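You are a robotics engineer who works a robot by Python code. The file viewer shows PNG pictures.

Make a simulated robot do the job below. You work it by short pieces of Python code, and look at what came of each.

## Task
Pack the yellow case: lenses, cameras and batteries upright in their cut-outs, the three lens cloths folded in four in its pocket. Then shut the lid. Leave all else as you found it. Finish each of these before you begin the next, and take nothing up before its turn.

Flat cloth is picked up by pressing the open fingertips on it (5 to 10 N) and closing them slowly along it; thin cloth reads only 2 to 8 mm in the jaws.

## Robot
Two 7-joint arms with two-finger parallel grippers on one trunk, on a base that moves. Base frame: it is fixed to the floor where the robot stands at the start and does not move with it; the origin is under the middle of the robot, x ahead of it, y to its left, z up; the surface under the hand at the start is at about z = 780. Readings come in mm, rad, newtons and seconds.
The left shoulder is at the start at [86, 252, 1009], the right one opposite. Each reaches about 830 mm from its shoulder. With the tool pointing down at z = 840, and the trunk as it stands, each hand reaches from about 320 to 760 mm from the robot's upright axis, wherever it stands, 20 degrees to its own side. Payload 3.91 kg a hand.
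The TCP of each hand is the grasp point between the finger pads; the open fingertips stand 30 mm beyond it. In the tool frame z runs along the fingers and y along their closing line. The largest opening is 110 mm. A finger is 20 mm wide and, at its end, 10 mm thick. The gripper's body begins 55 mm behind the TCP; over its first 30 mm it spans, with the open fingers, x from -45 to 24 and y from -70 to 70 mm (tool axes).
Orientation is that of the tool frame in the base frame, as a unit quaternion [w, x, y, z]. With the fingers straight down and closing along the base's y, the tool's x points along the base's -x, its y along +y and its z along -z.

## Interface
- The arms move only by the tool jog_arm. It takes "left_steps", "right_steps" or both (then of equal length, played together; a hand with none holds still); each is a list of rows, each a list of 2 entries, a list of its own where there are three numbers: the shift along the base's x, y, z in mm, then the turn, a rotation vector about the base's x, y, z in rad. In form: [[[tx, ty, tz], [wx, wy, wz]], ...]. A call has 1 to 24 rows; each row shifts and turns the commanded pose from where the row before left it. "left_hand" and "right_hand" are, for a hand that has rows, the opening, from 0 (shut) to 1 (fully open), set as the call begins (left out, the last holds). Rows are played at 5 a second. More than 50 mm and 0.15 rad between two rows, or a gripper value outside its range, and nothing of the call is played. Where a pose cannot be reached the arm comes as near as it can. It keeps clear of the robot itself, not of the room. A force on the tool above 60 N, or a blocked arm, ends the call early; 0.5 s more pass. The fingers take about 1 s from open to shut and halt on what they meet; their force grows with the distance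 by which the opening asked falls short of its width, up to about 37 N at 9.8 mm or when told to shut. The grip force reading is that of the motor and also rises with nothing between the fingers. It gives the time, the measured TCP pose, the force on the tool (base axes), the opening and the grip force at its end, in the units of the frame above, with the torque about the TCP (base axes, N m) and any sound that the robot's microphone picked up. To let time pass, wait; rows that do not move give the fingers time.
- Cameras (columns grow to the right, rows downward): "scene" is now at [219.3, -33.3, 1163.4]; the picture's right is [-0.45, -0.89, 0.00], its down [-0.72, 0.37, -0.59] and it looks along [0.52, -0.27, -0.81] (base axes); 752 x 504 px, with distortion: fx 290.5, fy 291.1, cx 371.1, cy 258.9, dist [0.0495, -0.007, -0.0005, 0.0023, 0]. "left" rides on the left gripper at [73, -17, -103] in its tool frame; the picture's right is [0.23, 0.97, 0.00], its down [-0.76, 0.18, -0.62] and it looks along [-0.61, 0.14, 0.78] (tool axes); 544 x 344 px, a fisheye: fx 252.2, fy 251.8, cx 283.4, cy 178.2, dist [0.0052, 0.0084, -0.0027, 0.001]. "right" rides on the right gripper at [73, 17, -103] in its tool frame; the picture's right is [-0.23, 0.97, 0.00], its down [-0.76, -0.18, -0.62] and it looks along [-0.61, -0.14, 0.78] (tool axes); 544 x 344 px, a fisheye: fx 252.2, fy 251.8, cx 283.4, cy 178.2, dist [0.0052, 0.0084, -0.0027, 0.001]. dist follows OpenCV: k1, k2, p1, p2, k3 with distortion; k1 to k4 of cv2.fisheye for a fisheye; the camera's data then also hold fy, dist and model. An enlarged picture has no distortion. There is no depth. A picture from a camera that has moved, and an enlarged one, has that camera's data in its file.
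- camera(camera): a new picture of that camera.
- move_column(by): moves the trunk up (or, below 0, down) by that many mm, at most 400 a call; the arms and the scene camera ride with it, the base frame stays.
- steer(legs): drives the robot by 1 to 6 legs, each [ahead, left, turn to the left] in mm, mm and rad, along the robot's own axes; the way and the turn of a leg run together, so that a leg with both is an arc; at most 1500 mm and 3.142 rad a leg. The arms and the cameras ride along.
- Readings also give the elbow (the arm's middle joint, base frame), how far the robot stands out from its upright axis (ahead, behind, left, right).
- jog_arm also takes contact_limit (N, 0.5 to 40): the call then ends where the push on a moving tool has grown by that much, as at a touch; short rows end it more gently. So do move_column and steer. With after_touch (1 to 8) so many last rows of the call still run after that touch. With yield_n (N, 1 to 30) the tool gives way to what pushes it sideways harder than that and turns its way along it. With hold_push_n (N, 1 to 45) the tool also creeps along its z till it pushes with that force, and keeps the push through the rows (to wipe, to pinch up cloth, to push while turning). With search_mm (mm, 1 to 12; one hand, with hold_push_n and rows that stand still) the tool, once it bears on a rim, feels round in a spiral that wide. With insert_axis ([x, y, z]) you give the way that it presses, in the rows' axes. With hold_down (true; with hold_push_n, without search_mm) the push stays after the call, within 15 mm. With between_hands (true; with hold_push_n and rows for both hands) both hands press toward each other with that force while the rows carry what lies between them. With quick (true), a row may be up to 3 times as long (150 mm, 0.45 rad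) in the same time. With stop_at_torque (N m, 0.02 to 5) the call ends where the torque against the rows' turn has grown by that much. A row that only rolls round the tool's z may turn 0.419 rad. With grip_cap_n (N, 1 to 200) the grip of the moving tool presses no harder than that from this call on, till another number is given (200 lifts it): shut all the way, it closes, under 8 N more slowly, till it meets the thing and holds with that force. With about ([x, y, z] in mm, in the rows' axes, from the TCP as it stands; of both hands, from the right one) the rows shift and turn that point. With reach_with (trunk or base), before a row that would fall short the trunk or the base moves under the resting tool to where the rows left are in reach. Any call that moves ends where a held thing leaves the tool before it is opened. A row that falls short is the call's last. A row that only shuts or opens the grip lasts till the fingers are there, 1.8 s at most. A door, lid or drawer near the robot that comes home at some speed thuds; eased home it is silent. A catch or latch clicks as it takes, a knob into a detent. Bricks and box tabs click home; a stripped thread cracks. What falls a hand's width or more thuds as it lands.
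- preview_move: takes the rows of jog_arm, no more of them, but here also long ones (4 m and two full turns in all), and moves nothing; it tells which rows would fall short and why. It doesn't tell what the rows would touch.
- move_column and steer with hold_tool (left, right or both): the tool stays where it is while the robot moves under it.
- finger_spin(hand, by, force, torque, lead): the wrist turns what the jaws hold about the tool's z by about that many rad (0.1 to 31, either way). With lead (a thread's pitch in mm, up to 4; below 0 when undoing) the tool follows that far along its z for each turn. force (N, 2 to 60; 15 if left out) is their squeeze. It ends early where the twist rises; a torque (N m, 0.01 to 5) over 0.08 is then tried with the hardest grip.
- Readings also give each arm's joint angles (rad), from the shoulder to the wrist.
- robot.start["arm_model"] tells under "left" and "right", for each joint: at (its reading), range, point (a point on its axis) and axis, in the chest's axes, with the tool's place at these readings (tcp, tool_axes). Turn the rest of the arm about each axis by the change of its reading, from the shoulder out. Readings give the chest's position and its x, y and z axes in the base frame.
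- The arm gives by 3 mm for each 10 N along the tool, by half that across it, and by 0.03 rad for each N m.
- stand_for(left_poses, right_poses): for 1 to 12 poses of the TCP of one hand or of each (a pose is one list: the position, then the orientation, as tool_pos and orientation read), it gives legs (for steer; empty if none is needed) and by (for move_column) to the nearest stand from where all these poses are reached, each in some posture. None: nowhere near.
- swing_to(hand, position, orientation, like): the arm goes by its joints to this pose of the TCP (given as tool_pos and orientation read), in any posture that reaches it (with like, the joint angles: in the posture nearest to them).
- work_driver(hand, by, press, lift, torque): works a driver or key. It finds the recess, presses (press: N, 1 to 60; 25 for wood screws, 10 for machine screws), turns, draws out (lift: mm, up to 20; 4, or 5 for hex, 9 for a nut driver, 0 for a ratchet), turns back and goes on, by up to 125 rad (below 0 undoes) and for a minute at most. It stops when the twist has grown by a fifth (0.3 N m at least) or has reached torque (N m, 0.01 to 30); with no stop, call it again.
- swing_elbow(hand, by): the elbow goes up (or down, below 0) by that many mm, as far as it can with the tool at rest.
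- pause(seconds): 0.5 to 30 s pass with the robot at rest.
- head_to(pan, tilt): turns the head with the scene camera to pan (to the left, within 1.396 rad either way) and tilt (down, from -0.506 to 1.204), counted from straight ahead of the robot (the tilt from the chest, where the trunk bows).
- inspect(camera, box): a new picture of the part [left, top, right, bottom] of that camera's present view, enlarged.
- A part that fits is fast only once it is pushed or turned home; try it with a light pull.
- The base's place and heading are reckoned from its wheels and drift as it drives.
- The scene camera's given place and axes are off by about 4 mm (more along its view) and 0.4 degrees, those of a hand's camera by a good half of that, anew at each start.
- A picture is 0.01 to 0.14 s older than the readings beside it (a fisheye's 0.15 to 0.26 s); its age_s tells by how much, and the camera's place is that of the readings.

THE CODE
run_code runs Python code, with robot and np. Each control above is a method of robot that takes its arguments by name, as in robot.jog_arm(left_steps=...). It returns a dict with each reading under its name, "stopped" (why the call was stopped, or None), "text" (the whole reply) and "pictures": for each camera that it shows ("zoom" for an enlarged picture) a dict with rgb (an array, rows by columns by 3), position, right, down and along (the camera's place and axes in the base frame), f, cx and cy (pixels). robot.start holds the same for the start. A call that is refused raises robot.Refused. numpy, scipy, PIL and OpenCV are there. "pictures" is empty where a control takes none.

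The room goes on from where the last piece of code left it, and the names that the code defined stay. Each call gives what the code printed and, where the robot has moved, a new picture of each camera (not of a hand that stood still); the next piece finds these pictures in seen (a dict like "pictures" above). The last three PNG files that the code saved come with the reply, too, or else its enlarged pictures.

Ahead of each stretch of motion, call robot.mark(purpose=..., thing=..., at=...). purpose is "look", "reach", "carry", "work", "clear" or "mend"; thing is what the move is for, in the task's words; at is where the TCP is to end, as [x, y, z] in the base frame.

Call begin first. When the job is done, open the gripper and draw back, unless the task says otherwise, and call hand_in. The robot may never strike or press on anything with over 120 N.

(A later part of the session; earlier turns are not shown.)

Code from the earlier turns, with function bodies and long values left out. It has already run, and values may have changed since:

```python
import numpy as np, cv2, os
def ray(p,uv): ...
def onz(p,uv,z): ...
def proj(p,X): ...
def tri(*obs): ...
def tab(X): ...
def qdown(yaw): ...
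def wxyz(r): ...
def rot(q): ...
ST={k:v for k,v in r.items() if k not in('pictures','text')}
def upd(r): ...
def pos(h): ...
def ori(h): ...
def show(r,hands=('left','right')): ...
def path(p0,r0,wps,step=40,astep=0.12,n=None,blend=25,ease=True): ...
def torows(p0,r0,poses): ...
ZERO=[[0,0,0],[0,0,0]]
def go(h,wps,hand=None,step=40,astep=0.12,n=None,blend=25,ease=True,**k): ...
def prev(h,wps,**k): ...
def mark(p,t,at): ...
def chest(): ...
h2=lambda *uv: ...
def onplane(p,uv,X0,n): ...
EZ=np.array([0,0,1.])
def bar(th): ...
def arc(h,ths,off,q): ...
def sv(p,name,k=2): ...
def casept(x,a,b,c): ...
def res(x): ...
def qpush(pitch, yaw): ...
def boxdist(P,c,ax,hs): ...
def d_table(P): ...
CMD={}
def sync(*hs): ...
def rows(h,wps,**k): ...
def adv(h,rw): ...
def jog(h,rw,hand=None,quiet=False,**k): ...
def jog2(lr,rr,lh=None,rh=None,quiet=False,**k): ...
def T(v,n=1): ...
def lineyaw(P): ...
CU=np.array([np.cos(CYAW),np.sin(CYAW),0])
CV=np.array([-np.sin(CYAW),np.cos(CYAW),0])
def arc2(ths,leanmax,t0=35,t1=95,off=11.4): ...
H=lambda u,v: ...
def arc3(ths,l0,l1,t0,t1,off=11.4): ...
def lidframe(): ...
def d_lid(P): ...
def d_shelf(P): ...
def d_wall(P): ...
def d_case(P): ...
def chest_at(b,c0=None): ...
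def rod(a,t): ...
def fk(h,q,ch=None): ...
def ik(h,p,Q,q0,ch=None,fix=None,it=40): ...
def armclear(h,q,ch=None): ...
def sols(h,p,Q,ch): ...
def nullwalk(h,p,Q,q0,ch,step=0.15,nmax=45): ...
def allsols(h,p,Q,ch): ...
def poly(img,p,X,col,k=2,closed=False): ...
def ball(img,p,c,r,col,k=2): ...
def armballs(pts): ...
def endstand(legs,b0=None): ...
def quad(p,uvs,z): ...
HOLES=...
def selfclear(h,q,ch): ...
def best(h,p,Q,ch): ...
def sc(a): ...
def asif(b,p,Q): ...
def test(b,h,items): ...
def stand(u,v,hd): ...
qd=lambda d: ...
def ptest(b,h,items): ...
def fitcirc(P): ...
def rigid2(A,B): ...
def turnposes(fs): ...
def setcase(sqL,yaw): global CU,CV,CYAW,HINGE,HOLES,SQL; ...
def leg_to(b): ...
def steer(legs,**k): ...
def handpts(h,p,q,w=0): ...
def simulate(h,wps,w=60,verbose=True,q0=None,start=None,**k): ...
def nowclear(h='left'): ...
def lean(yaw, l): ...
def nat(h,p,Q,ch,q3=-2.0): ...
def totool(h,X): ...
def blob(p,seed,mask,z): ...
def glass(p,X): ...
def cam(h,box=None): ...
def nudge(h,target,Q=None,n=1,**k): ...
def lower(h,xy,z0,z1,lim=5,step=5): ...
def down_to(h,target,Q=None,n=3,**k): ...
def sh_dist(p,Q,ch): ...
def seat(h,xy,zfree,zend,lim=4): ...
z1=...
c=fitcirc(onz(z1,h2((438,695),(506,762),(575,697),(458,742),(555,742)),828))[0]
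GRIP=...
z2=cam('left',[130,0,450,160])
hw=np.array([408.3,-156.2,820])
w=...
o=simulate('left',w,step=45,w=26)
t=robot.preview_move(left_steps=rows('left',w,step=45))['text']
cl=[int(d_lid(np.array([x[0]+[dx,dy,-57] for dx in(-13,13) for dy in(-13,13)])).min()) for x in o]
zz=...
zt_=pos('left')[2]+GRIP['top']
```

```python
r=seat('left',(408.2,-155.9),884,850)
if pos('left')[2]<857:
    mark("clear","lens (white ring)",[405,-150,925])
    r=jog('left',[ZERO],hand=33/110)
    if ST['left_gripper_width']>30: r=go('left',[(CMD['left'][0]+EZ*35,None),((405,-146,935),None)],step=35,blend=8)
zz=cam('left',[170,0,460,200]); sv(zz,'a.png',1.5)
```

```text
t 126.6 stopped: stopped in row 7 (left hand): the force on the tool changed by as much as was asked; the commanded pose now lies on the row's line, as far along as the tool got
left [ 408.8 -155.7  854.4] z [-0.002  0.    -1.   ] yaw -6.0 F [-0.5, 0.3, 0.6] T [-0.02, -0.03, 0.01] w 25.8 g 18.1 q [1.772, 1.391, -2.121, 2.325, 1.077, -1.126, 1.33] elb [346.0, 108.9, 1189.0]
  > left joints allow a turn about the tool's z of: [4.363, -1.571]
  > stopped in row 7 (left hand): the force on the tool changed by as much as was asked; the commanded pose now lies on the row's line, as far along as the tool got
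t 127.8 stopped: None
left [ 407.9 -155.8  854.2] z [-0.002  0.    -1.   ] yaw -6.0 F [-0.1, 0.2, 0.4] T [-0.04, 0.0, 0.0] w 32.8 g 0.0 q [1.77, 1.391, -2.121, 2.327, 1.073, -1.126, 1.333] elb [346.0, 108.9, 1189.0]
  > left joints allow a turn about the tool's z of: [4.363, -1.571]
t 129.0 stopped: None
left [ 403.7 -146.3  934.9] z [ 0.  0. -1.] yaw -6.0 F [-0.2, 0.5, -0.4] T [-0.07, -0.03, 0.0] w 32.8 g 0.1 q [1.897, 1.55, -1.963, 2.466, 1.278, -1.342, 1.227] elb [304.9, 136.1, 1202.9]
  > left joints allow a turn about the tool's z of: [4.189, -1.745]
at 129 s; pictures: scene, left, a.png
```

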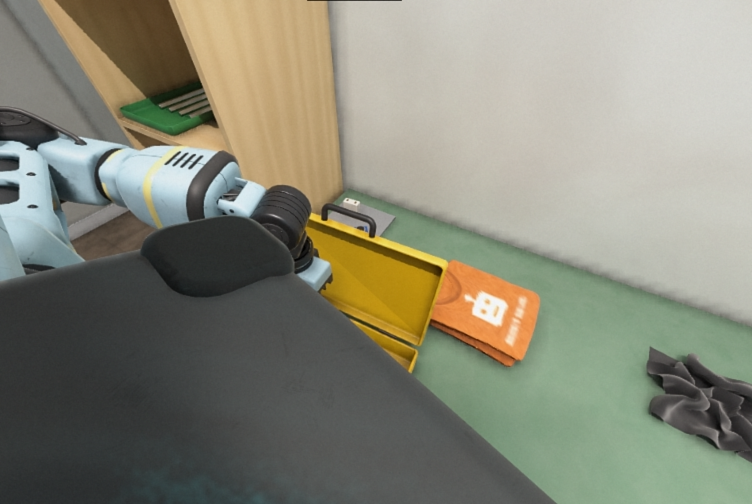

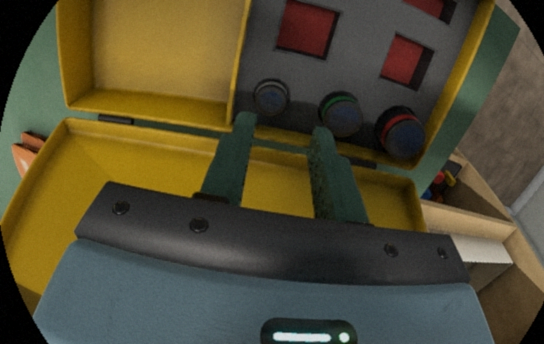

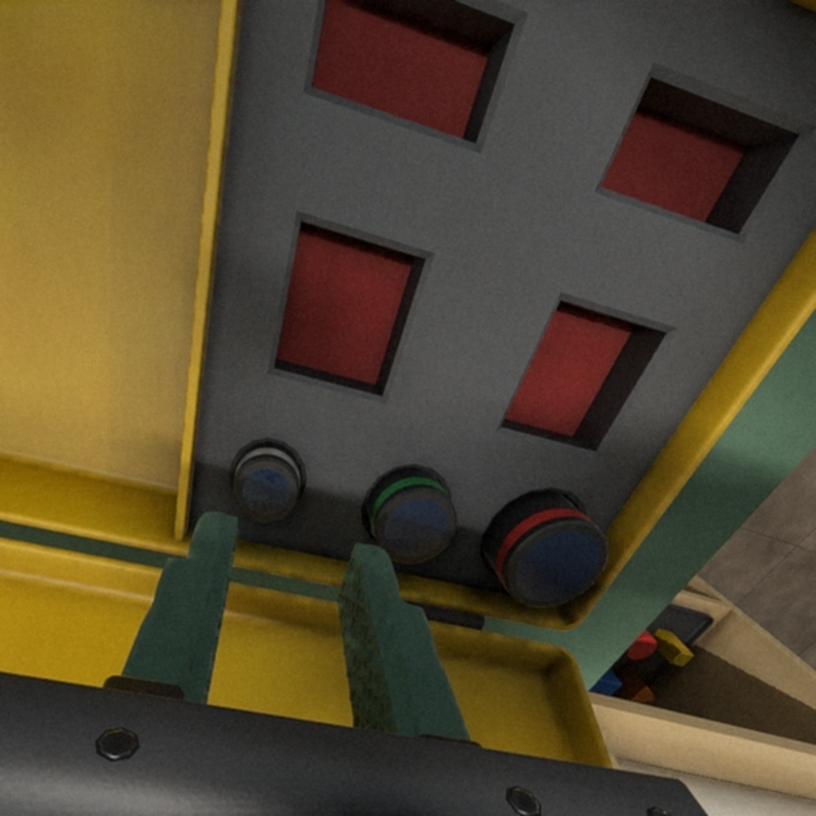

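```python
setcase((357.0,-40.0),-5.6)
g=np.array([717.8,-128.5,823.5]); QG=qd(28.3)
w=[((415,-85,1045),qd(-4)),((480,-55,1100),qd(4)),((590,-70,1110),qd(14)),((690,-115,1040),qd(26)),((g[0],g[1],950),QG),((g[0],g[1],900),QG)]
o=simulate('left',w+[((g[0],g[1],842),QG)],step=45,w=58); o1=simulate('left',w,step=45,w=58); t=robot.preview_move(left_steps=rows('left',w+[((g[0],g[1],842),QG)],step=45))['text']; print(t)
if 'every row' in t and min(min(x[2:6]) for x in o1)>18:
    mark("reach","camera",g+[0,0,19])
    r=go('left',w,hand=58/110,step=45); nowclear()
    z1=cam('left',[180,0,400,180]); sv(z1,'a.png')
    simulate('left',[((g[0],g[1],842),QG)])
```

```text
ok True arm-lid 30 arm-shelf 89 hand-lid 39 hand-shelf 114 end elbow [ 450.  -29. 1149.] end clear [ 31. 127.] [ 1.63  0.86 -1.76  0.94  1.66 -1.17  0.95]
ok True arm-lid 60 arm-shelf 89 hand-lid 38 hand-shelf 114 end elbow [ 446.  -11. 1178.] end clear [ 61. 118.] [ 1.74  0.93 -1.76  1.06  1.64 -1.27  1.  ]
every row is in reach
t 132.5 stopped: None
left [ 717.  -129.6  899.4] z [ 0.001  0.004 -1.   ] yaw 28.1 F [-0.2, 0.5, 0.6] T [-0.07, -0.02, 0.0] w 57.8 g 0.0 q [1.737, 0.927, -1.756, 1.068, 1.637, -1.272, 1.011] elb [446.1, -10.9, 1177.8]
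  > left joints allow a turn about the tool's z of: [4.014, -1.92]
arm clear lid/shelf [ 59. 119.]
ok True arm-lid 30 arm-shelf 119 hand-lid 102 hand-shelf 149 end elbow [ 450.  -29. 1149.] end clear [ 30. 127.] [ 1.63  0.86 -1.76  0.94  1.66 -1.17  0.95]
at 132 s; pictures: scene, left, a.png
```

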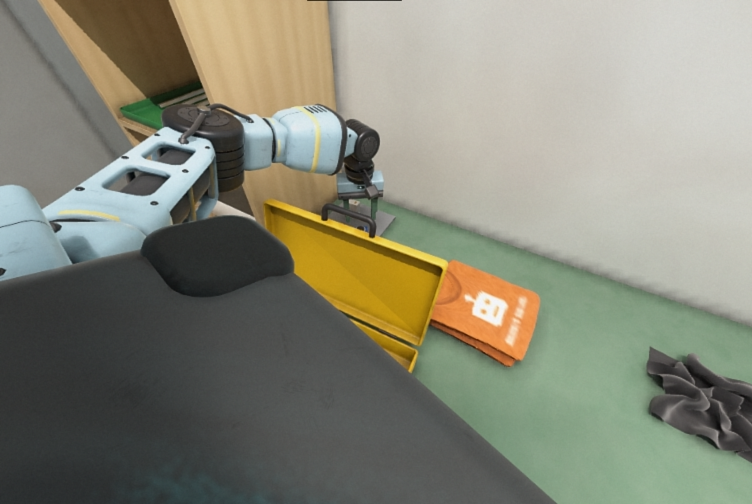

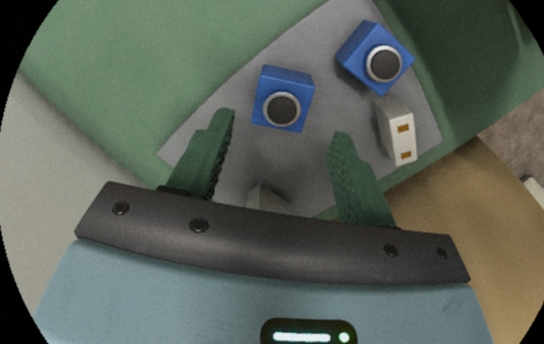

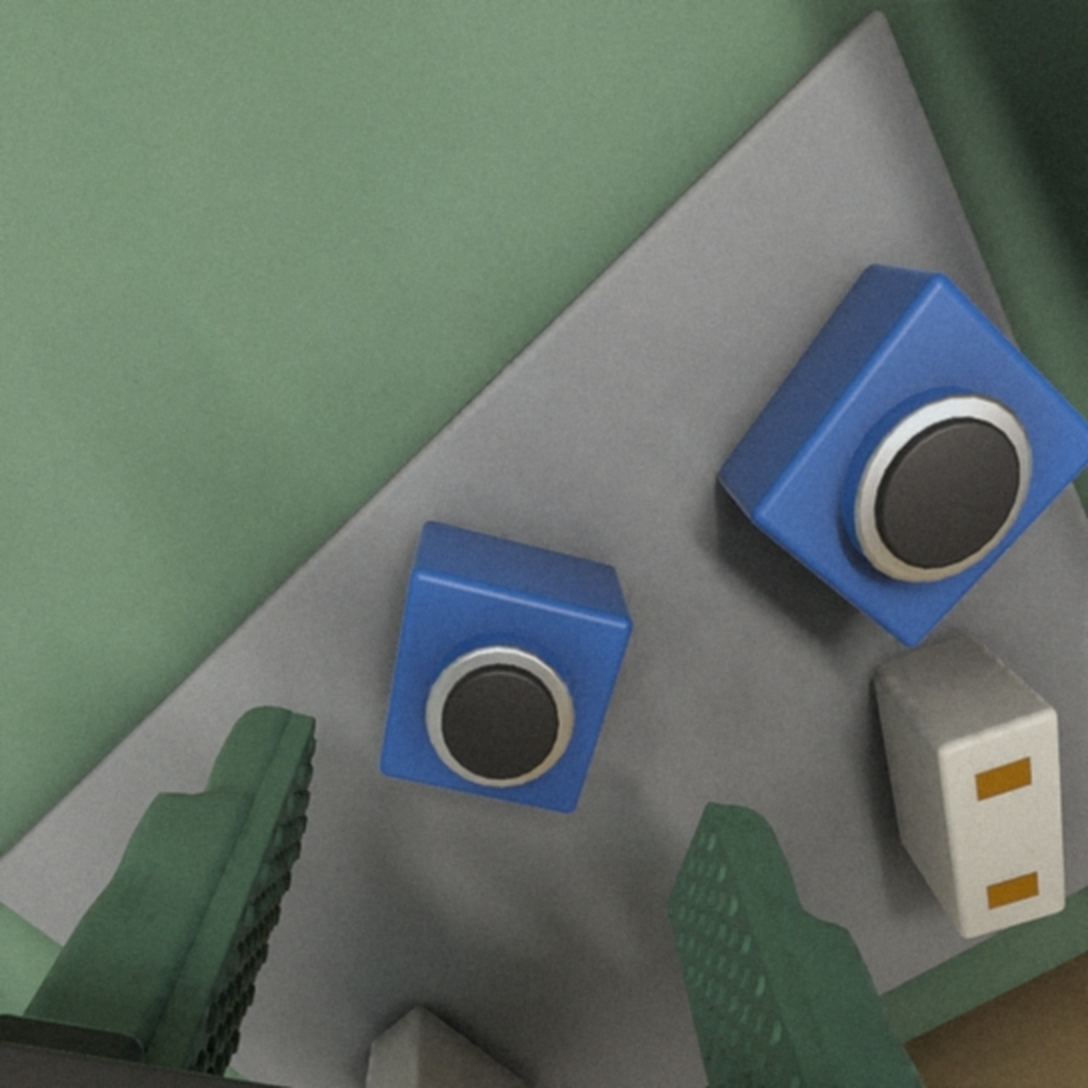

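```python
for z in(821,824,827): print(z,quad(z1,((412,571),(634,623),(576,814),(379,774)),z))
print('bottom',onz(z1,h2((426,520),(614,566)),788))
print('tri',[tri((z1,H(*a)),(z2,H(*b))) for a,b in(((412,571),(158,398)),((634,623),(414,421)),((576,814),(415,671)),((379,774),(212,654)))])
print('camA',[tri((z1,H(*a)),(z2,H(*b))) for a,b in(((753,520),(503,260)),((913,648),(729,411)))],tri((z1,H(948,492)),(z2,H(728,115))))
print('batA',[tri((z1,H(*a)),(z2,H(*b))) for a,b in(((938,747),(773,520)),((1056,707),(909,444)),((1064,909),(941,703)),((964,940),(833,750)))])
```

```text
821 (array([ 717.7, -129.2,  821. ]), array([41.7, 40.8, 42. , 40.8]), array([28.4, 28.5, 28.5, 28.1]))
824 (array([ 716.8, -130. ,  824. ]), array([41.1, 40.1, 41.3, 40.1]), array([28.4, 28.5, 28.5, 28.1]))
827 (array([ 715.9, -130.8,  827. ]), array([40.4, 39.4, 40.6, 39.4]), array([28.4, 28.5, 28.5, 28.1]))
bottom [[ 708.656 -157.505  788.   ]
 [ 689.476 -121.922  788.   ]]
tri [(array([ 709.9, -157.1,  819.9]), [0.1, 0.1]), (array([ 689.6, -119.8,  818.8]), [0.6, 0.6]), (array([727.4, -99.5, 817.8]), [0.6, 0.6]), (array([ 747. , -137.5,  819.7]), [0.7, 0.7])]
camA [(array([ 664.1, -117.2,  819.4]), [0.2, 0.2]), (array([658.1, -74.5, 815.8]), [0.2, 0.2])] (array([639.7, -99.8, 830.1]), [0.5, 0.5])
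batA [(array([666.2, -58.7, 824.6]), [0.3, 0.3]), (array([646.3, -48.5, 824.6]), [0.6, 0.6]), (array([669.7,   2.8, 818.4]), [0.6, 0.6]), (array([690.2,  -7.3, 818.3]), [0.0, 0.0])]
at 132 s; pictures: none, as the robot has not moved
```

```python
r=down_to('left',(717.5,-129.4,839.5),qd(28.4)); nowclear()
r=jog('left',[ZERO],hand=0,grip_cap_n=20)
GRIP=dict(top=820.5-pos('left')[2],h=33)
hs=HOLES['sqL']; QS=qd(-5.6)
w=[((718,-129,920),QG),((690,-110,1050),qd(20)),((600,-60,1118),qd(10)),((470,-25,1118),qd(0)),((385,0,1040),QS),((360,-25,950),QS),((hs[0],hs[1],895),QS)]
o=simulate('left',w,step=45,w=42); t=robot.preview_move(left_steps=rows('left',w,step=45))['text']; print(t)
cl=[int(d_lid(np.array([x[0]+[dx,dy,-53] for dx in(-28,28) for dy in(-28,28)])).min()) for x in o]; print(cl)
if 38<ST['left_gripper_width']<44 and 'every row' in t and min(min(x[2:6]) for x in o)>15 and min(cl)>10:
    mark("carry","camera",hs+EZ*28)
    r=go('left',w,step=45)
    zz=cam('left',[150,0,400,200]); sv(zz,'a.png')
```

```text
t 133.4 stopped: None
left [ 717.1 -128.4  838.8] z [ 0.  0. -1.] yaw 28.5 F [-0.7, 0.5, 0.1] T [-0.08, -0.09, 0.01] w 57.8 g 0.0 q [1.628, 0.857, -1.775, 0.939, 1.674, -1.161, 0.956] elb [450.1, -29.9, 1149.0]
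  > left joints allow a turn about the tool's z of: [3.84, -2.094]
arm clear lid/shelf [ 29. 128.]
t 134.6 stopped: None
left [ 717.  -128.4  839. ] z [ 0.  0. -1.] yaw 28.5 F [-0.7, 0.5, 0.4] T [-0.09, -0.11, 0.01] w 41.5 g 17.7 q [1.628, 0.857, -1.775, 0.939, 1.674, -1.161, 0.956] elb [450.1, -29.9, 1149.0]
  > left joints allow a turn about the tool's z of: [3.84, -2.094]
ok True arm-lid 44 arm-shelf 83 hand-lid 55 hand-shelf 100 end elbow [ 146.  171. 1163.] end clear [120. 261.] [ 2.11  2.05 -2.27  2.46  1.11 -1.36  0.78]
every row is in reach
[215, 201, 182, 160, 137, 107, 73, 50, 37, 36, 31, 41, 63, 80, 81, 78, 68, 67]
t 139.3 stopped: None
left [356.1 -40.6 895.1] z [ 0.004  0.002 -1.   ] yaw -5.6 F [-0.3, 0.5, -0.6] T [-0.08, -0.03, 0.01] w 41.5 g 17.5 q [1.939, 2.0, -2.164, 2.464, 1.117, -1.265, 0.827] elb [158.9, 173.9, 1189.0]
  > left joints allow a turn about the tool's z of: [3.84, -2.618]
at 139 s; pictures: scene, left, a.png
```

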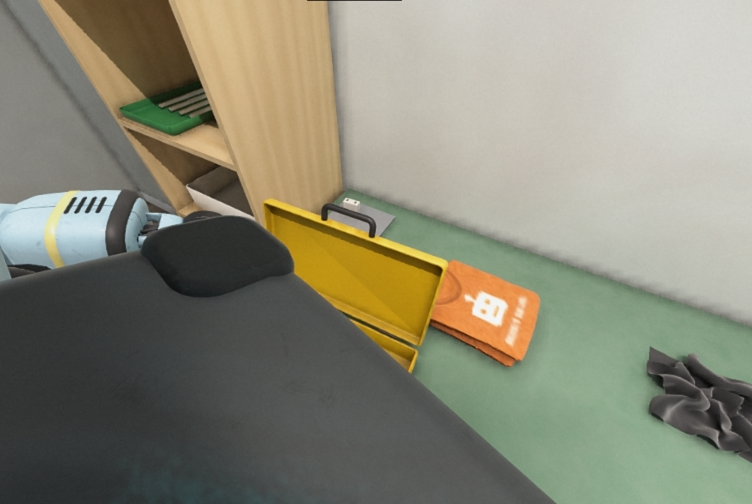

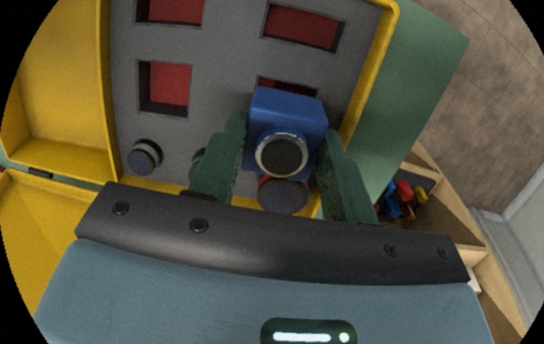

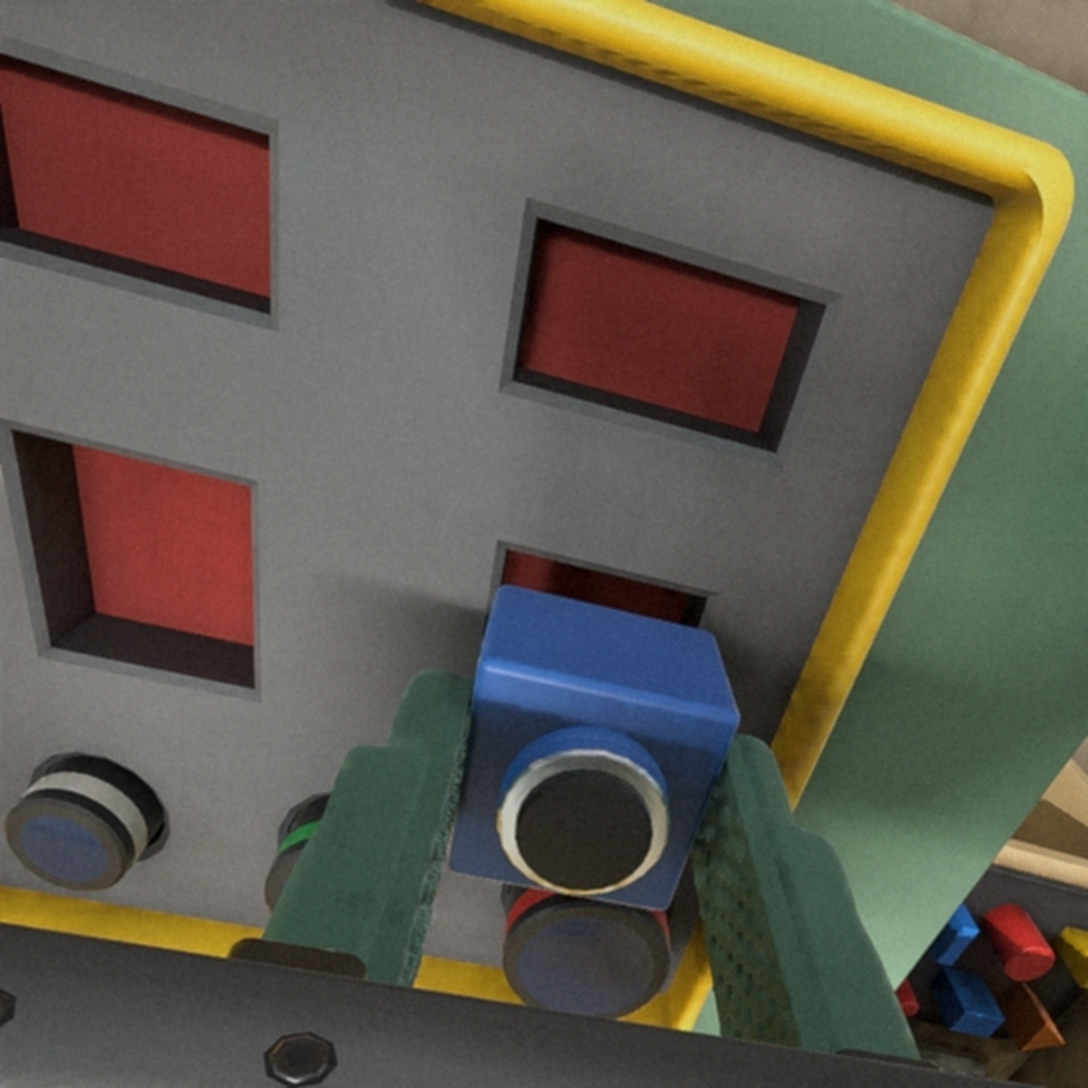

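```python
for z in(817,820):
    E=onz(zz,h2((497,540),(719,594)),z); sl=quad(zz,((527,197),(845,296),(780,465),(497,391)),z)
    print(z,'front edge',E.mean(0),np.linalg.norm(E[0]-E[1]),lineyaw(E[::-1]),'centre',E.mean(0)+CU*23.7,'slot',sl,sl[0]+CU*63.6)
zt_=pos('left')[2]+GRIP['top']
print('top',quad(zz,((476,664),(742,722),(670,912),(446,871)),zt_))
E=onz(zz,h2((497,585),(713,632)),zt_-33); print('foot',E.mean(0),np.linalg.norm(E[0]-E[1]),lineyaw(E[::-1]),E.mean(0)+CU*20.3,pos('left'))
```

```text
817 front edge [336.995 -38.364 817.   ] 48.7779993682692 -5.68726174332443 centre [360.582 -40.677 817.   ] slot (array([296.5, -34.3, 817. ]), array([57.4, 28. , 56.6, 28.6]), array([-5.9, -8.2, -5.3, -6.5])) [359.796 -40.506 817.   ]
820 front edge [336.108 -38.559 820.   ] 47.966443393696835 -5.687261743324482 centre [359.695 -40.872 820.   ] slot (array([296.3, -34.5, 820. ]), array([56.4, 27.6, 55.7, 28.2]), array([-5.9, -8.2, -5.3, -6.5])) [359.596 -40.706 820.   ]
top (array([358.7, -41. , 876.6]), array([43.1, 40.8, 43. , 40.7]), array([-5.5, -5.4, -5.7, -5.2]))
foot [336.641 -39.595 843.6  ] 41.54532004744559 -4.7098338004195694 [356.844 -41.576 843.6  ] [356.1 -40.6 895.1]
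at 139 s; pictures: none, as the robot has not moved
```

```python
r=seat('left',(359.6,-40.3),879,847)
if pos('left')[2]<856:
    mark("clear","camera",[360,-30,915])
    r=jog('left',[ZERO],hand=49/110)
    if ST['left_gripper_width']>46: r=go('left',[(CMD['left'][0]+EZ*32,None),((362,-28,920),None)],step=35,blend=8)
zz=cam('left',[150,0,400,200]); sv(zz,'a.png',1.5)
```

```text
t 141.2 stopped: stopped in row 4 (left hand): the force on the tool changed by as much as was asked; the commanded pose now lies on the row's line, as far along as the tool got
left [359.3 -40.5 870.4] z [ 0.002  0.004 -1.   ] yaw -5.6 F [-0.3, 1.5, 0.4] T [-0.1, 0.05, -0.01] w 41.5 g 17.6 q [1.834, 1.92, -2.171, 2.416, 1.066, -1.15, 0.885] elb [184.0, 171.9, 1199.1]
  > left joints allow a turn about the tool's z of: [4.014, -2.618]
  > stopped in row 4 (left hand): the force on the tool changed by as much as was asked; the commanded pose now lies on the row's line, as far along as the tool got
at 141 s; pictures: scene, left, a.png
```

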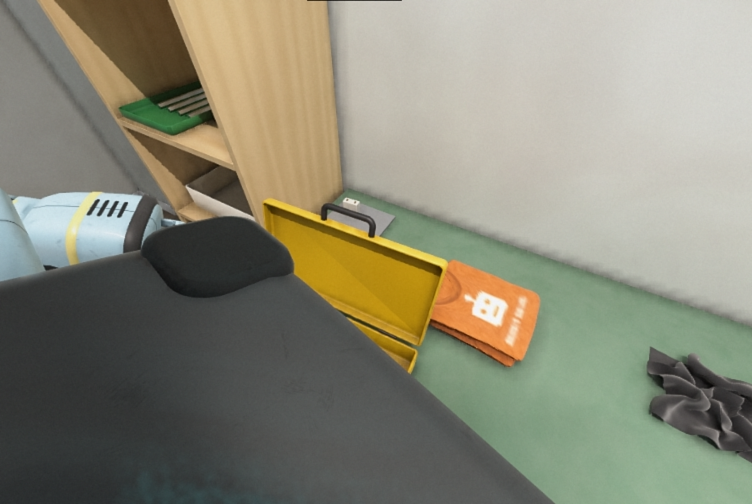

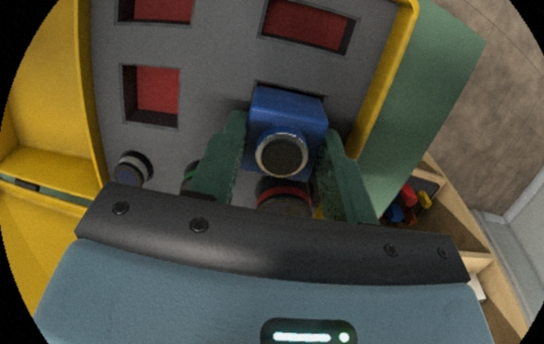

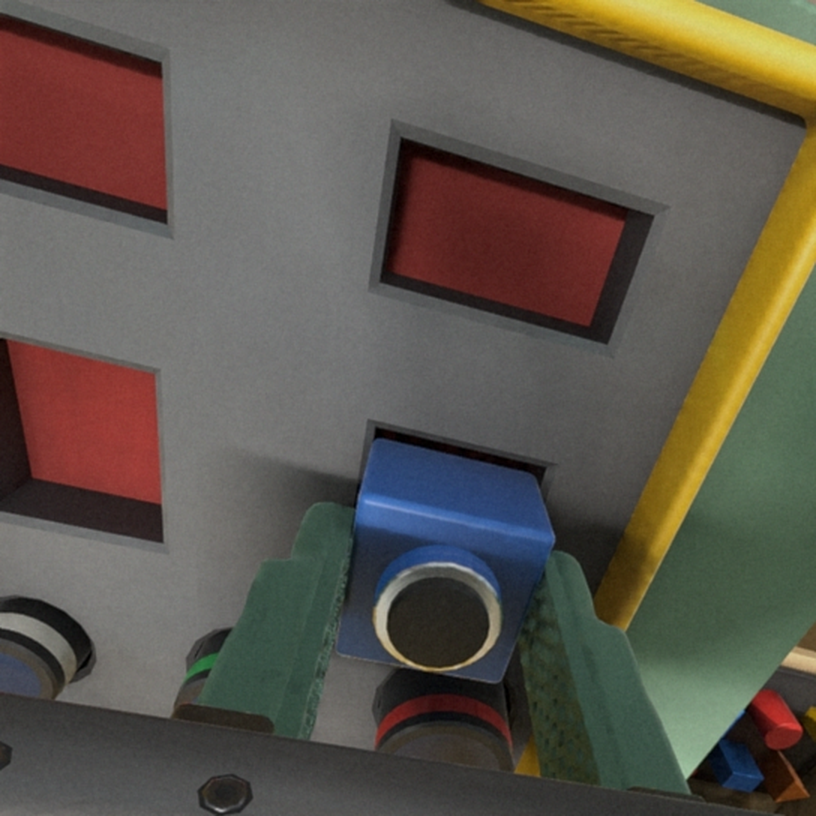

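```python
h15=lambda *uv:[(u/1.5,v/1.5) for u,v in uv]
O=onz(zz,h15((368,419),(557,463)),820); I=onz(zz,h15((376,428),(545,468)),818); F=onz(zz,h15((375,439),(536,474)),820)
for n,E in(('outer',O),('inner',I),('foot',F)): print(n,(E@CU).round(1),(E@CV).round(1))
```

```text
outer [337.6 337.4] [-28.7  19. ]
inner [339.8 339.9] [-26.5  17. ]
foot [341.8 341.2] [-26.3  14.8]
at 141 s; pictures: none, as the robot has not moved
```

```python
mark("carry","camera",[359,-39,850])
rw=[[list(map(float,CV*1.3-CU*0.5)),[0,0,0]]]+T([0,0,-23],5)
r=jog('left',rw,contact_limit=7)
if pos('left')[2]<856:
    mark("clear","camera",[360,-30,915])
    r=jog('left',[ZERO],hand=49/110)
    if ST['left_gripper_width']>46: r=go('left',[(CMD['left'][0]+EZ*32,None),((362,-28,920),None)],step=35,blend=8)
zz=cam('left',[150,0,400,200]); sv(zz,'a.png',1.5)
```

```text
t 143.2 stopped: stopped in row 6 (left hand): the force on the tool changed by as much as was asked; the commanded pose now lies on the row's line, as far along as the tool got
left [359.1 -39.5 849.9] z [ 0.002 -0.    -1.   ] yaw -5.6 F [-0.4, 1.0, 1.1] T [-0.1, 0.02, 0.0] w 41.5 g 17.7 q [1.738, 1.861, -2.171, 2.374, 1.019, -1.052, 0.935] elb [203.0, 170.2, 1204.9]
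  > left joints allow a turn about the tool's z of: [4.014, -2.269]
  > stopped in row 6 (left hand): the force on the tool changed by as much as was asked; the commanded pose now lies on the row's line, as far along as the tool got
t 144.2 stopped: None
left [359.1 -39.6 849.9] z [ 0.004 -0.    -1.   ] yaw -5.6 F [-0.2, 0.4, 0.1] T [-0.05, -0.02, 0.0] w 49.5 g 0.0 q [1.74, 1.861, -2.171, 2.374, 1.019, -1.052, 0.935] elb [203.0, 170.2, 1204.9]
  > left joints allow a turn about the tool's z of: [4.014, -2.269]
t 145.4 stopped: None
left [360.6 -27.6 919.9] z [ 0.004 -0.    -1.   ] yaw -5.6 F [-0.1, 0.6, -0.1] T [-0.09, -0.01, 0.0] w 49.5 g 0.0 q [1.768, 2.03, -1.927, 2.471, 1.23, -1.251, 0.77] elb [151.0, 174.1, 1215.0]
  > left joints allow a turn about the tool's z of: [3.84, -2.269]
at 145 s; pictures: scene, left, a.png
```

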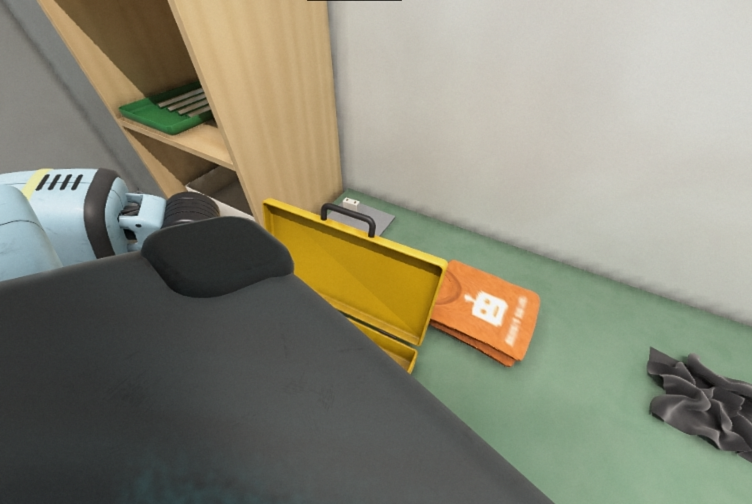

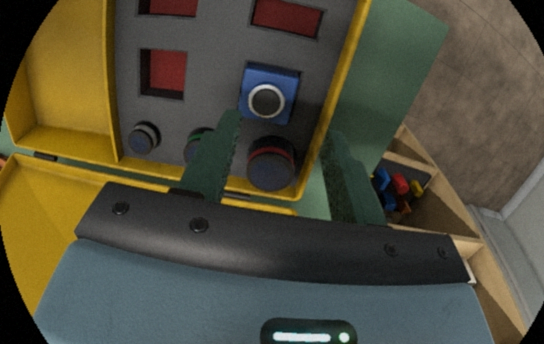

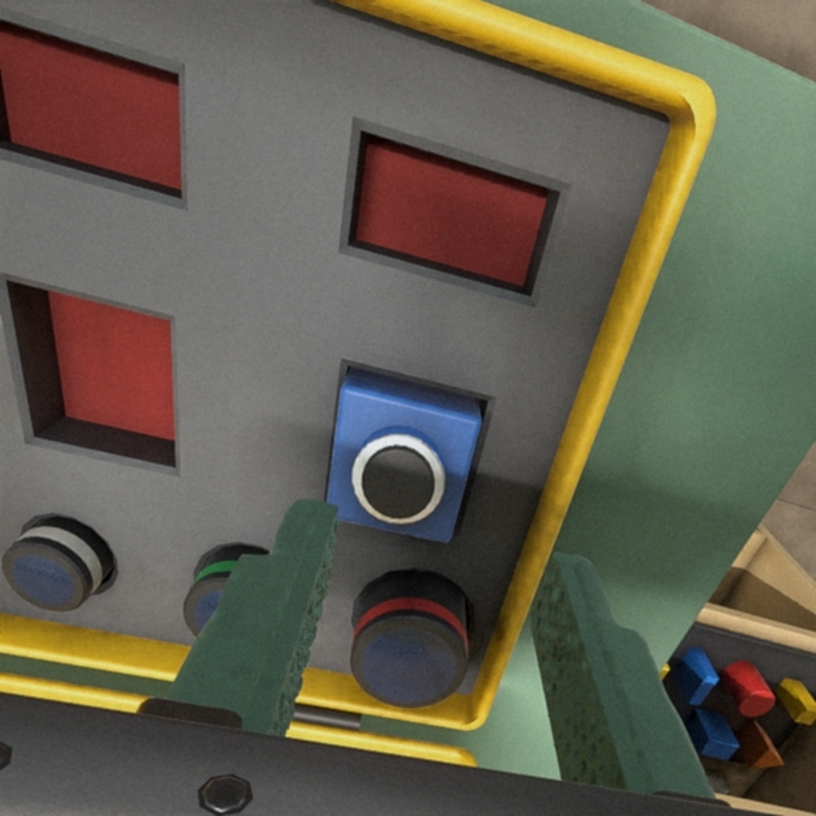

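```python
g=np.array([642,-99.5,822.]); QG=lean(7.3,20); ug=np.array([np.cos(np.radians(7.3)),np.sin(np.radians(7.3)),0])
PG=g+ug*8.3+EZ*19.6
w=[((390,0,1030),qd(-4)),((470,-25,1098),qd(0)),((600,-60,1105),qd(4)),((672,-90,1030),lean(7,10)),((668,-97,960),QG),(PG-QG.apply([0,0,58])*[0.4,0.4,1],QG)]
o=simulate('left',w+[(PG,QG)],step=45,w=58); o1=simulate('left',w,step=45,w=58); t=robot.preview_move(left_steps=rows('left',w+[(PG,QG)],step=45))['text']; print(t)
print([(int(x[2]),int(x[4])) for x in o])
if 'every row' in t and min(min(x[2:6]) for x in o1)>18:
    mark("reach","camera",PG)
    r=go('left',w,hand=58/110,step=45); nowclear()
    z1=cam('left',[180,20,400,200]); sv(z1,'a.png')
    simulate('left',[(PG,QG)])
```

```text
ok True arm-lid 6 arm-shelf 75 hand-lid 38 hand-shelf 98 end elbow [ 436.  -10. 1125.] end clear [ 6. 99.] [ 1.48  0.91 -1.5   0.92  1.7  -1.53  0.48]
ok True arm-lid 41 arm-shelf 75 hand-lid 38 hand-shelf 99 end elbow [ 437.   -0. 1149.] end clear [42. 94.] [ 1.57  0.96 -1.49  0.98  1.69 -1.63  0.51]
every row is in reach
[(132, 87), (150, 90), (173, 93), (186, 82), (200, 58), (193, 39), (180, 38), (174, 51), (163, 66), (145, 82), (127, 91), (105, 80), (77, 73), (48, 63), (20, 67), (6, 70)]
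t 148.8 stopped: None
left [657.7 -97.4 895.6] z [-0.337 -0.043 -0.941] yaw 7.2 F [-0.1, 0.6, 0.7] T [-0.08, -0.05, 0.03] w 58.5 g 0.1 q [1.573, 0.96, -1.491, 0.986, 1.691, -1.632, 0.515] elb [436.0, 1.0, 1149.0]
  > left joints allow a turn about the tool's z of: [3.491, -2.443]
arm clear lid/shelf [41. 94.]
ok True arm-lid 6 arm-shelf 94 hand-lid 63 hand-shelf 115 end elbow [ 436.  -10. 1125.] end clear [ 6. 99.] [ 1.48  0.91 -1.5   0.92  1.7  -1.53  0.48]
at 149 s; pictures: scene, left, a.png
```

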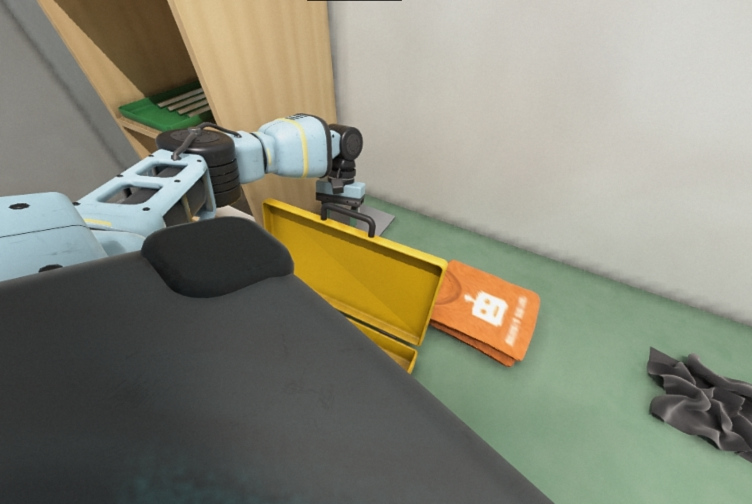

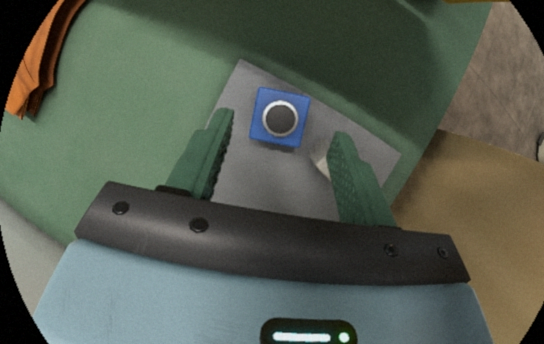

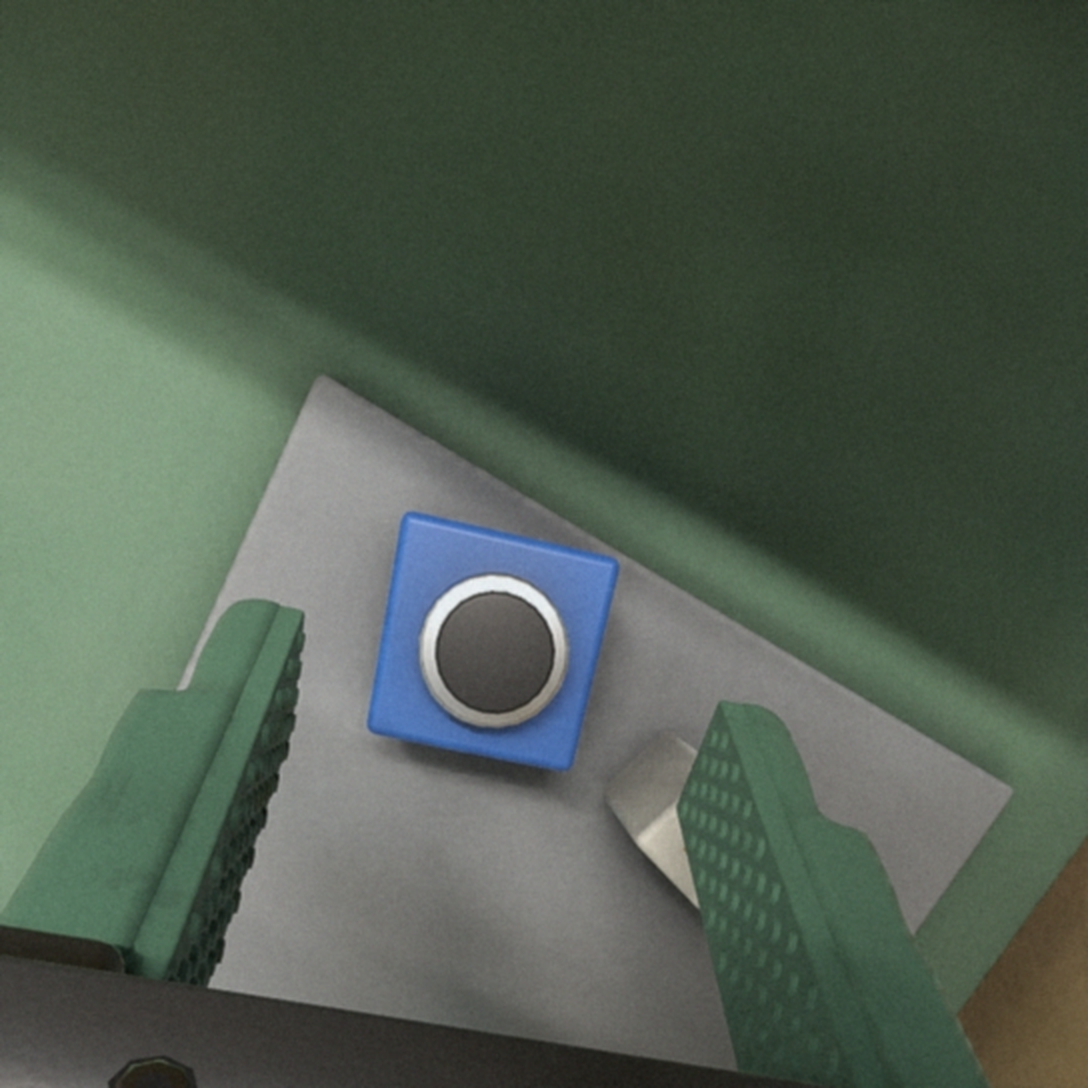

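```python
for z in(819,822,825): print(z,quad(z1,((402,511),(620,557),(570,771),(366,731)),z))
c,sz,an=quad(z1,((402,511),(620,557),(570,771),(366,731)),822)
QG=lean(an.mean(),20); PG=c+ug*8.3+EZ*19.6
r=upd(robot.swing_elbow(hand='left',by=45)); sync('left')
o=simulate('left',[(PG,QG)])
if o[-1][2]>18:
    r=down_to('left',PG,QG,hand=53/110); nowclear()
    z2=cam('left',[180,20,400,200]); sv(z2,'a.png',1.5)
    r=jog('left',[ZERO],hand=0,grip_cap_n=20)
```

```text
819 (array([641.5, -99.7, 819. ]), array([41.5, 41.8, 41.3, 41.1]), array([8.3, 7.6, 7.4, 7.7]))
822 (array([ 641.3, -100. ,  822. ]), array([40.8, 41.1, 40.7, 40.5]), array([8.3, 7.6, 7.4, 7.7]))
825 (array([ 641.1, -100.3,  825. ]), array([40.2, 40.5, 40.1, 39.9]), array([8.3, 7.6, 7.4, 7.7]))
ok True arm-lid 31 arm-shelf 98 hand-lid 63 hand-shelf 115 end elbow [ 450.  -21. 1165.] end clear [ 31. 104.] [ 1.73  0.88 -2.05  0.92  2.04 -1.36  0.44]
t 151.3 stopped: None
left [649.9 -99.6 841.5] z [-0.337 -0.045 -0.941] yaw 7.8 F [0.1, 0.2, 0.7] T [-0.03, -0.02, 0.01] w 53.5 g 0.0 q [1.721, 0.887, -2.016, 0.923, 2.021, -1.372, 0.443] elb [449.0, -20.1, 1163.0]
  > left joints allow a turn about the tool's z of: [3.491, -2.618]
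arm clear lid/shelf [ 31. 104.]
t 152.2 stopped: None
left [649.7 -99.2 841.5] z [-0.337 -0.044 -0.941] yaw 7.7 F [-0.2, 0.0, 0.7] T [-0.02, -0.04, 0.02] w 41.5 g 17.6 q [1.721, 0.888, -2.016, 0.927, 2.019, -1.37, 0.443] elb [449.0, -20.1, 1163.0]
  > left joints allow a turn about the tool's z of: [3.491, -2.618]
at 152 s; pictures: scene, left, a.png
```

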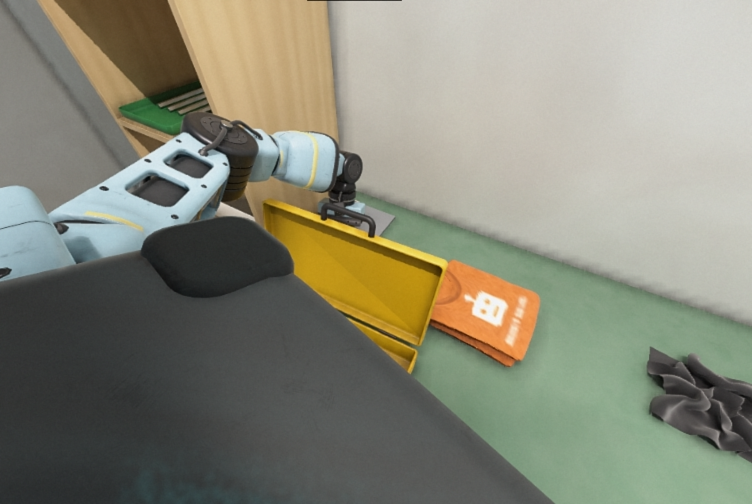

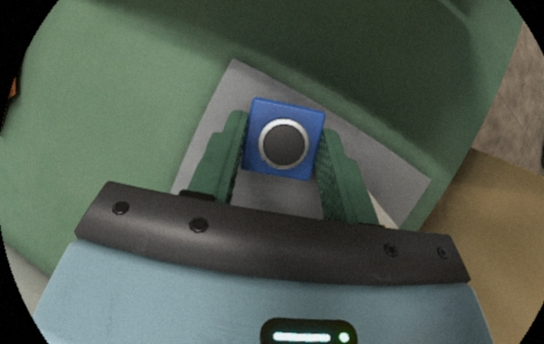

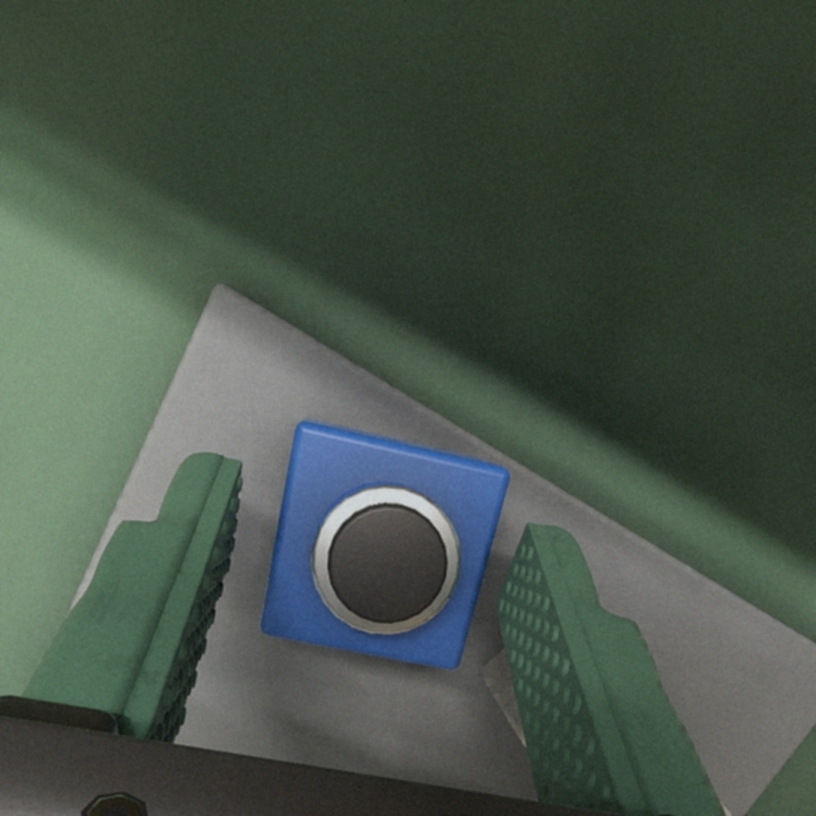

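```python
QS=lean(-5.6,20); hs=np.array([347.8,-135,818.]); PS=hs+CU*8.3
w=[((662,-97,900),QG),((675,-92,1000),lean(6,12)),((660,-70,1100),qd(4)),((590,-50,1125),qd(0)),((470,-35,1122),qd(-3)),((400,-50,1040),qd(-5.6)),((365,-105,965),lean(-5.6,14)),((PS[0],PS[1],900),QS)]
o=simulate('left',w,step=45,w=42); t=robot.preview_move(left_steps=rows('left',w,step=45))['text']; print(t)
cl=[int(d_lid(np.array([x[0]+[dx,dy,-58] for dx in(-32,28) for dy in(-24,24)])).min()) for x in o]; print(cl)
if 38<ST['left_gripper_width']<44 and 'every row' in t and min(min(x[2:6]) for x in o)>15 and min(cl)>10:
    mark("carry","camera",PS+EZ*33)
    r=go('left',w,step=45)
    zz=cam('left',[150,0,430,210]); sv(zz,'a.png')
```

```text
ok True arm-lid 43 arm-shelf 74 hand-lid 51 hand-shelf 94 end elbow [ 331.  121. 1212.] end clear [ 50. 207.] [ 2.26  1.45 -2.49  2.35  1.54 -1.29  1.13]
every row is in reach
[149, 144, 136, 127, 110, 93, 73, 47, 35, 39, 29, 39, 55, 65, 67, 67, 59, 59]
t 156.9 stopped: None
left [ 356.7 -135.6  900.2] z [-0.339  0.037 -0.94 ] yaw -5.8 F [0.0, 0.3, -0.3] T [-0.05, -0.03, 0.02] w 41.5 g 17.0 q [1.951, 1.48, -2.159, 2.353, 1.527, -1.347, 1.124] elb [324.9, 125.1, 1199.0]
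  > left joints allow a turn about the tool's z of: [4.014, -1.745]
at 157 s; pictures: scene, left, a.png
```

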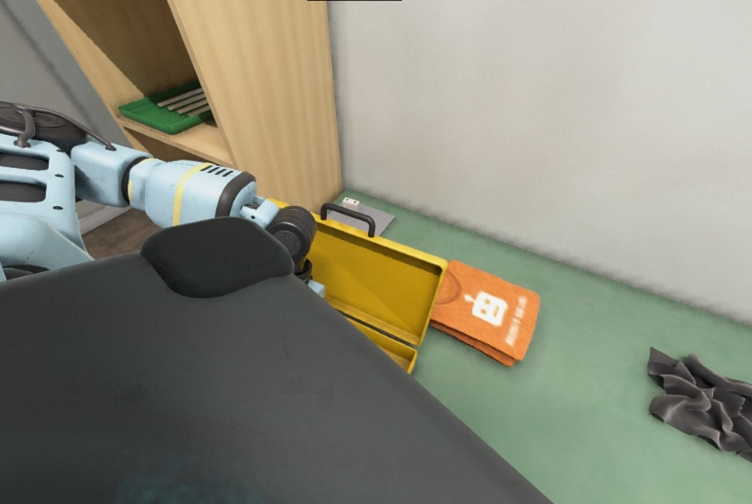

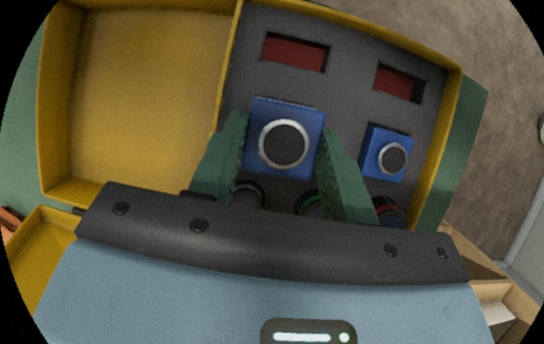

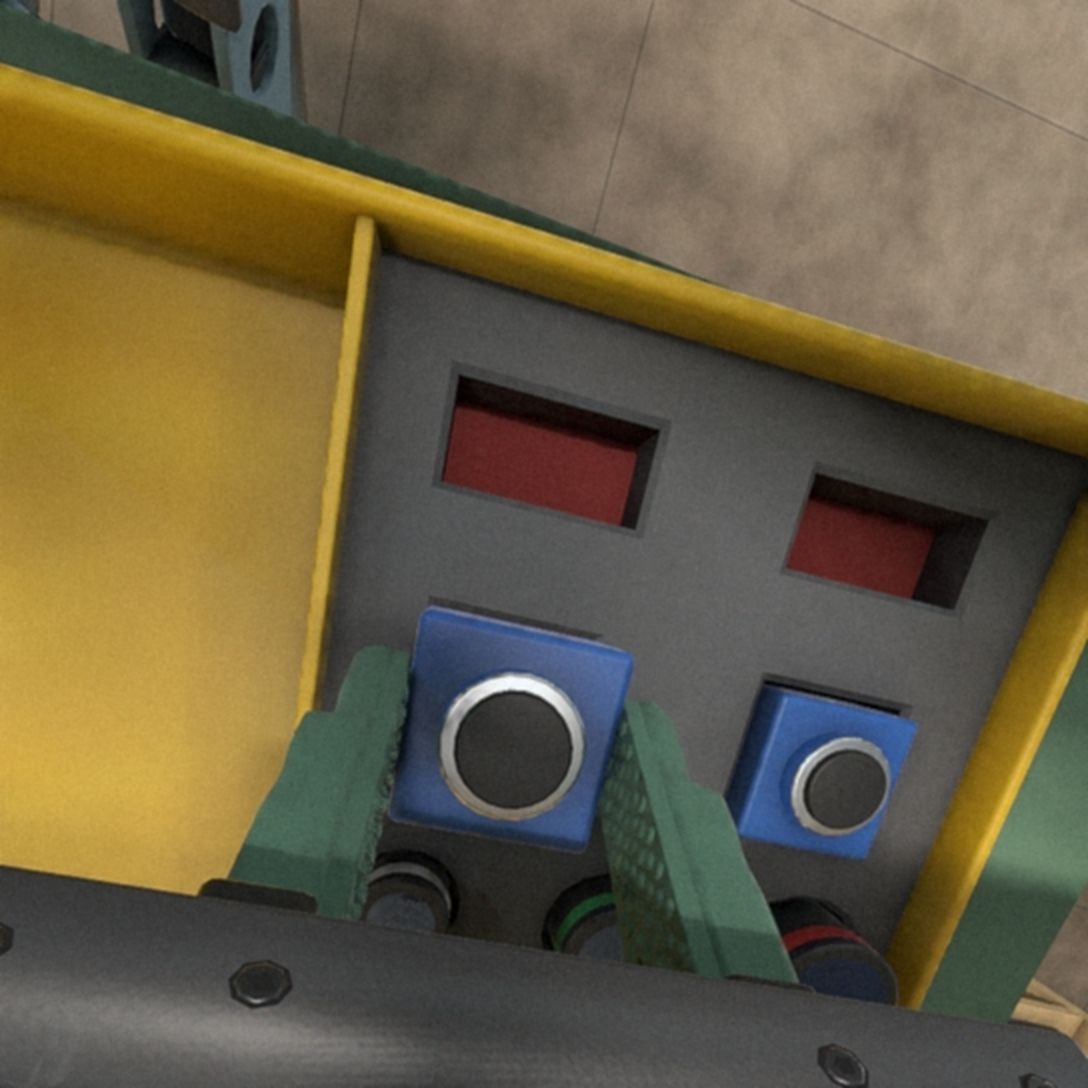

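```python
for z in(816,819):
    a=quad(zz,((452,360),(672,421),(639,535),(434,487)),z); b=quad(zz,((813,463),(999,513),(955,615),(781,571)),z)
    E=onz(zz,h2((428,597),(603,637)),z)
    print(z,a,b,np.linalg.norm(a[0]-b[0]),lineyaw(np.array([b[0],a[0]])),'sq',a[0]+CU*63.6,E.mean(0)+CU*23.7,np.linalg.norm(E[0]-E[1]))
for dz in(-19.5,-17): print(quad(zz,((422,607),(636,655),(586,850),(387,819)),pos('left')[2]+dz))
print(pos('left'))
```

```text
816 (array([ 285.5, -126.1,  816. ]), array([57.5, 28. , 55.7, 28.7]), array([-5.8, -8. , -5. , -4.3])) (array([295.4, -29.7, 816. ]), array([56.4, 27.8, 54.7, 27.4]), array([-5.4, -8.2, -5.9, -4.7])) 96.90701728977112 -5.863554091217306 sq [ 348.796 -132.306  816.   ] [ 350.3   -132.546  816.   ] 49.57847939690544
819 (array([ 286.1, -126.5,  819. ]), array([56.7, 27.5, 54.9, 28.3]), array([-5.8, -8. , -5. , -4.3])) (array([295.8, -31.5, 819. ]), array([55.5, 27.4, 53.9, 27. ]), array([-5.4, -8.2, -5.9, -4.7])) 95.49392650844345 -5.829996485563127 sq [ 349.396 -132.706  819.   ] [ 350.259 -132.821  819.   ] 48.85168843471265
(array([ 348.6, -135.1,  880.7]), array([41.9, 40.8, 42. , 41.9]), array([-5.7, -5.4, -4.3, -5.5]))
(array([ 348.2, -135.4,  883.2]), array([41.1, 40.1, 41.3, 41.1]), array([-5.7, -5.4, -4.3, -5.5]))
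[ 356.7 -135.6  900.2]
at 157 s; pictures: none, as the robot has not moved
```

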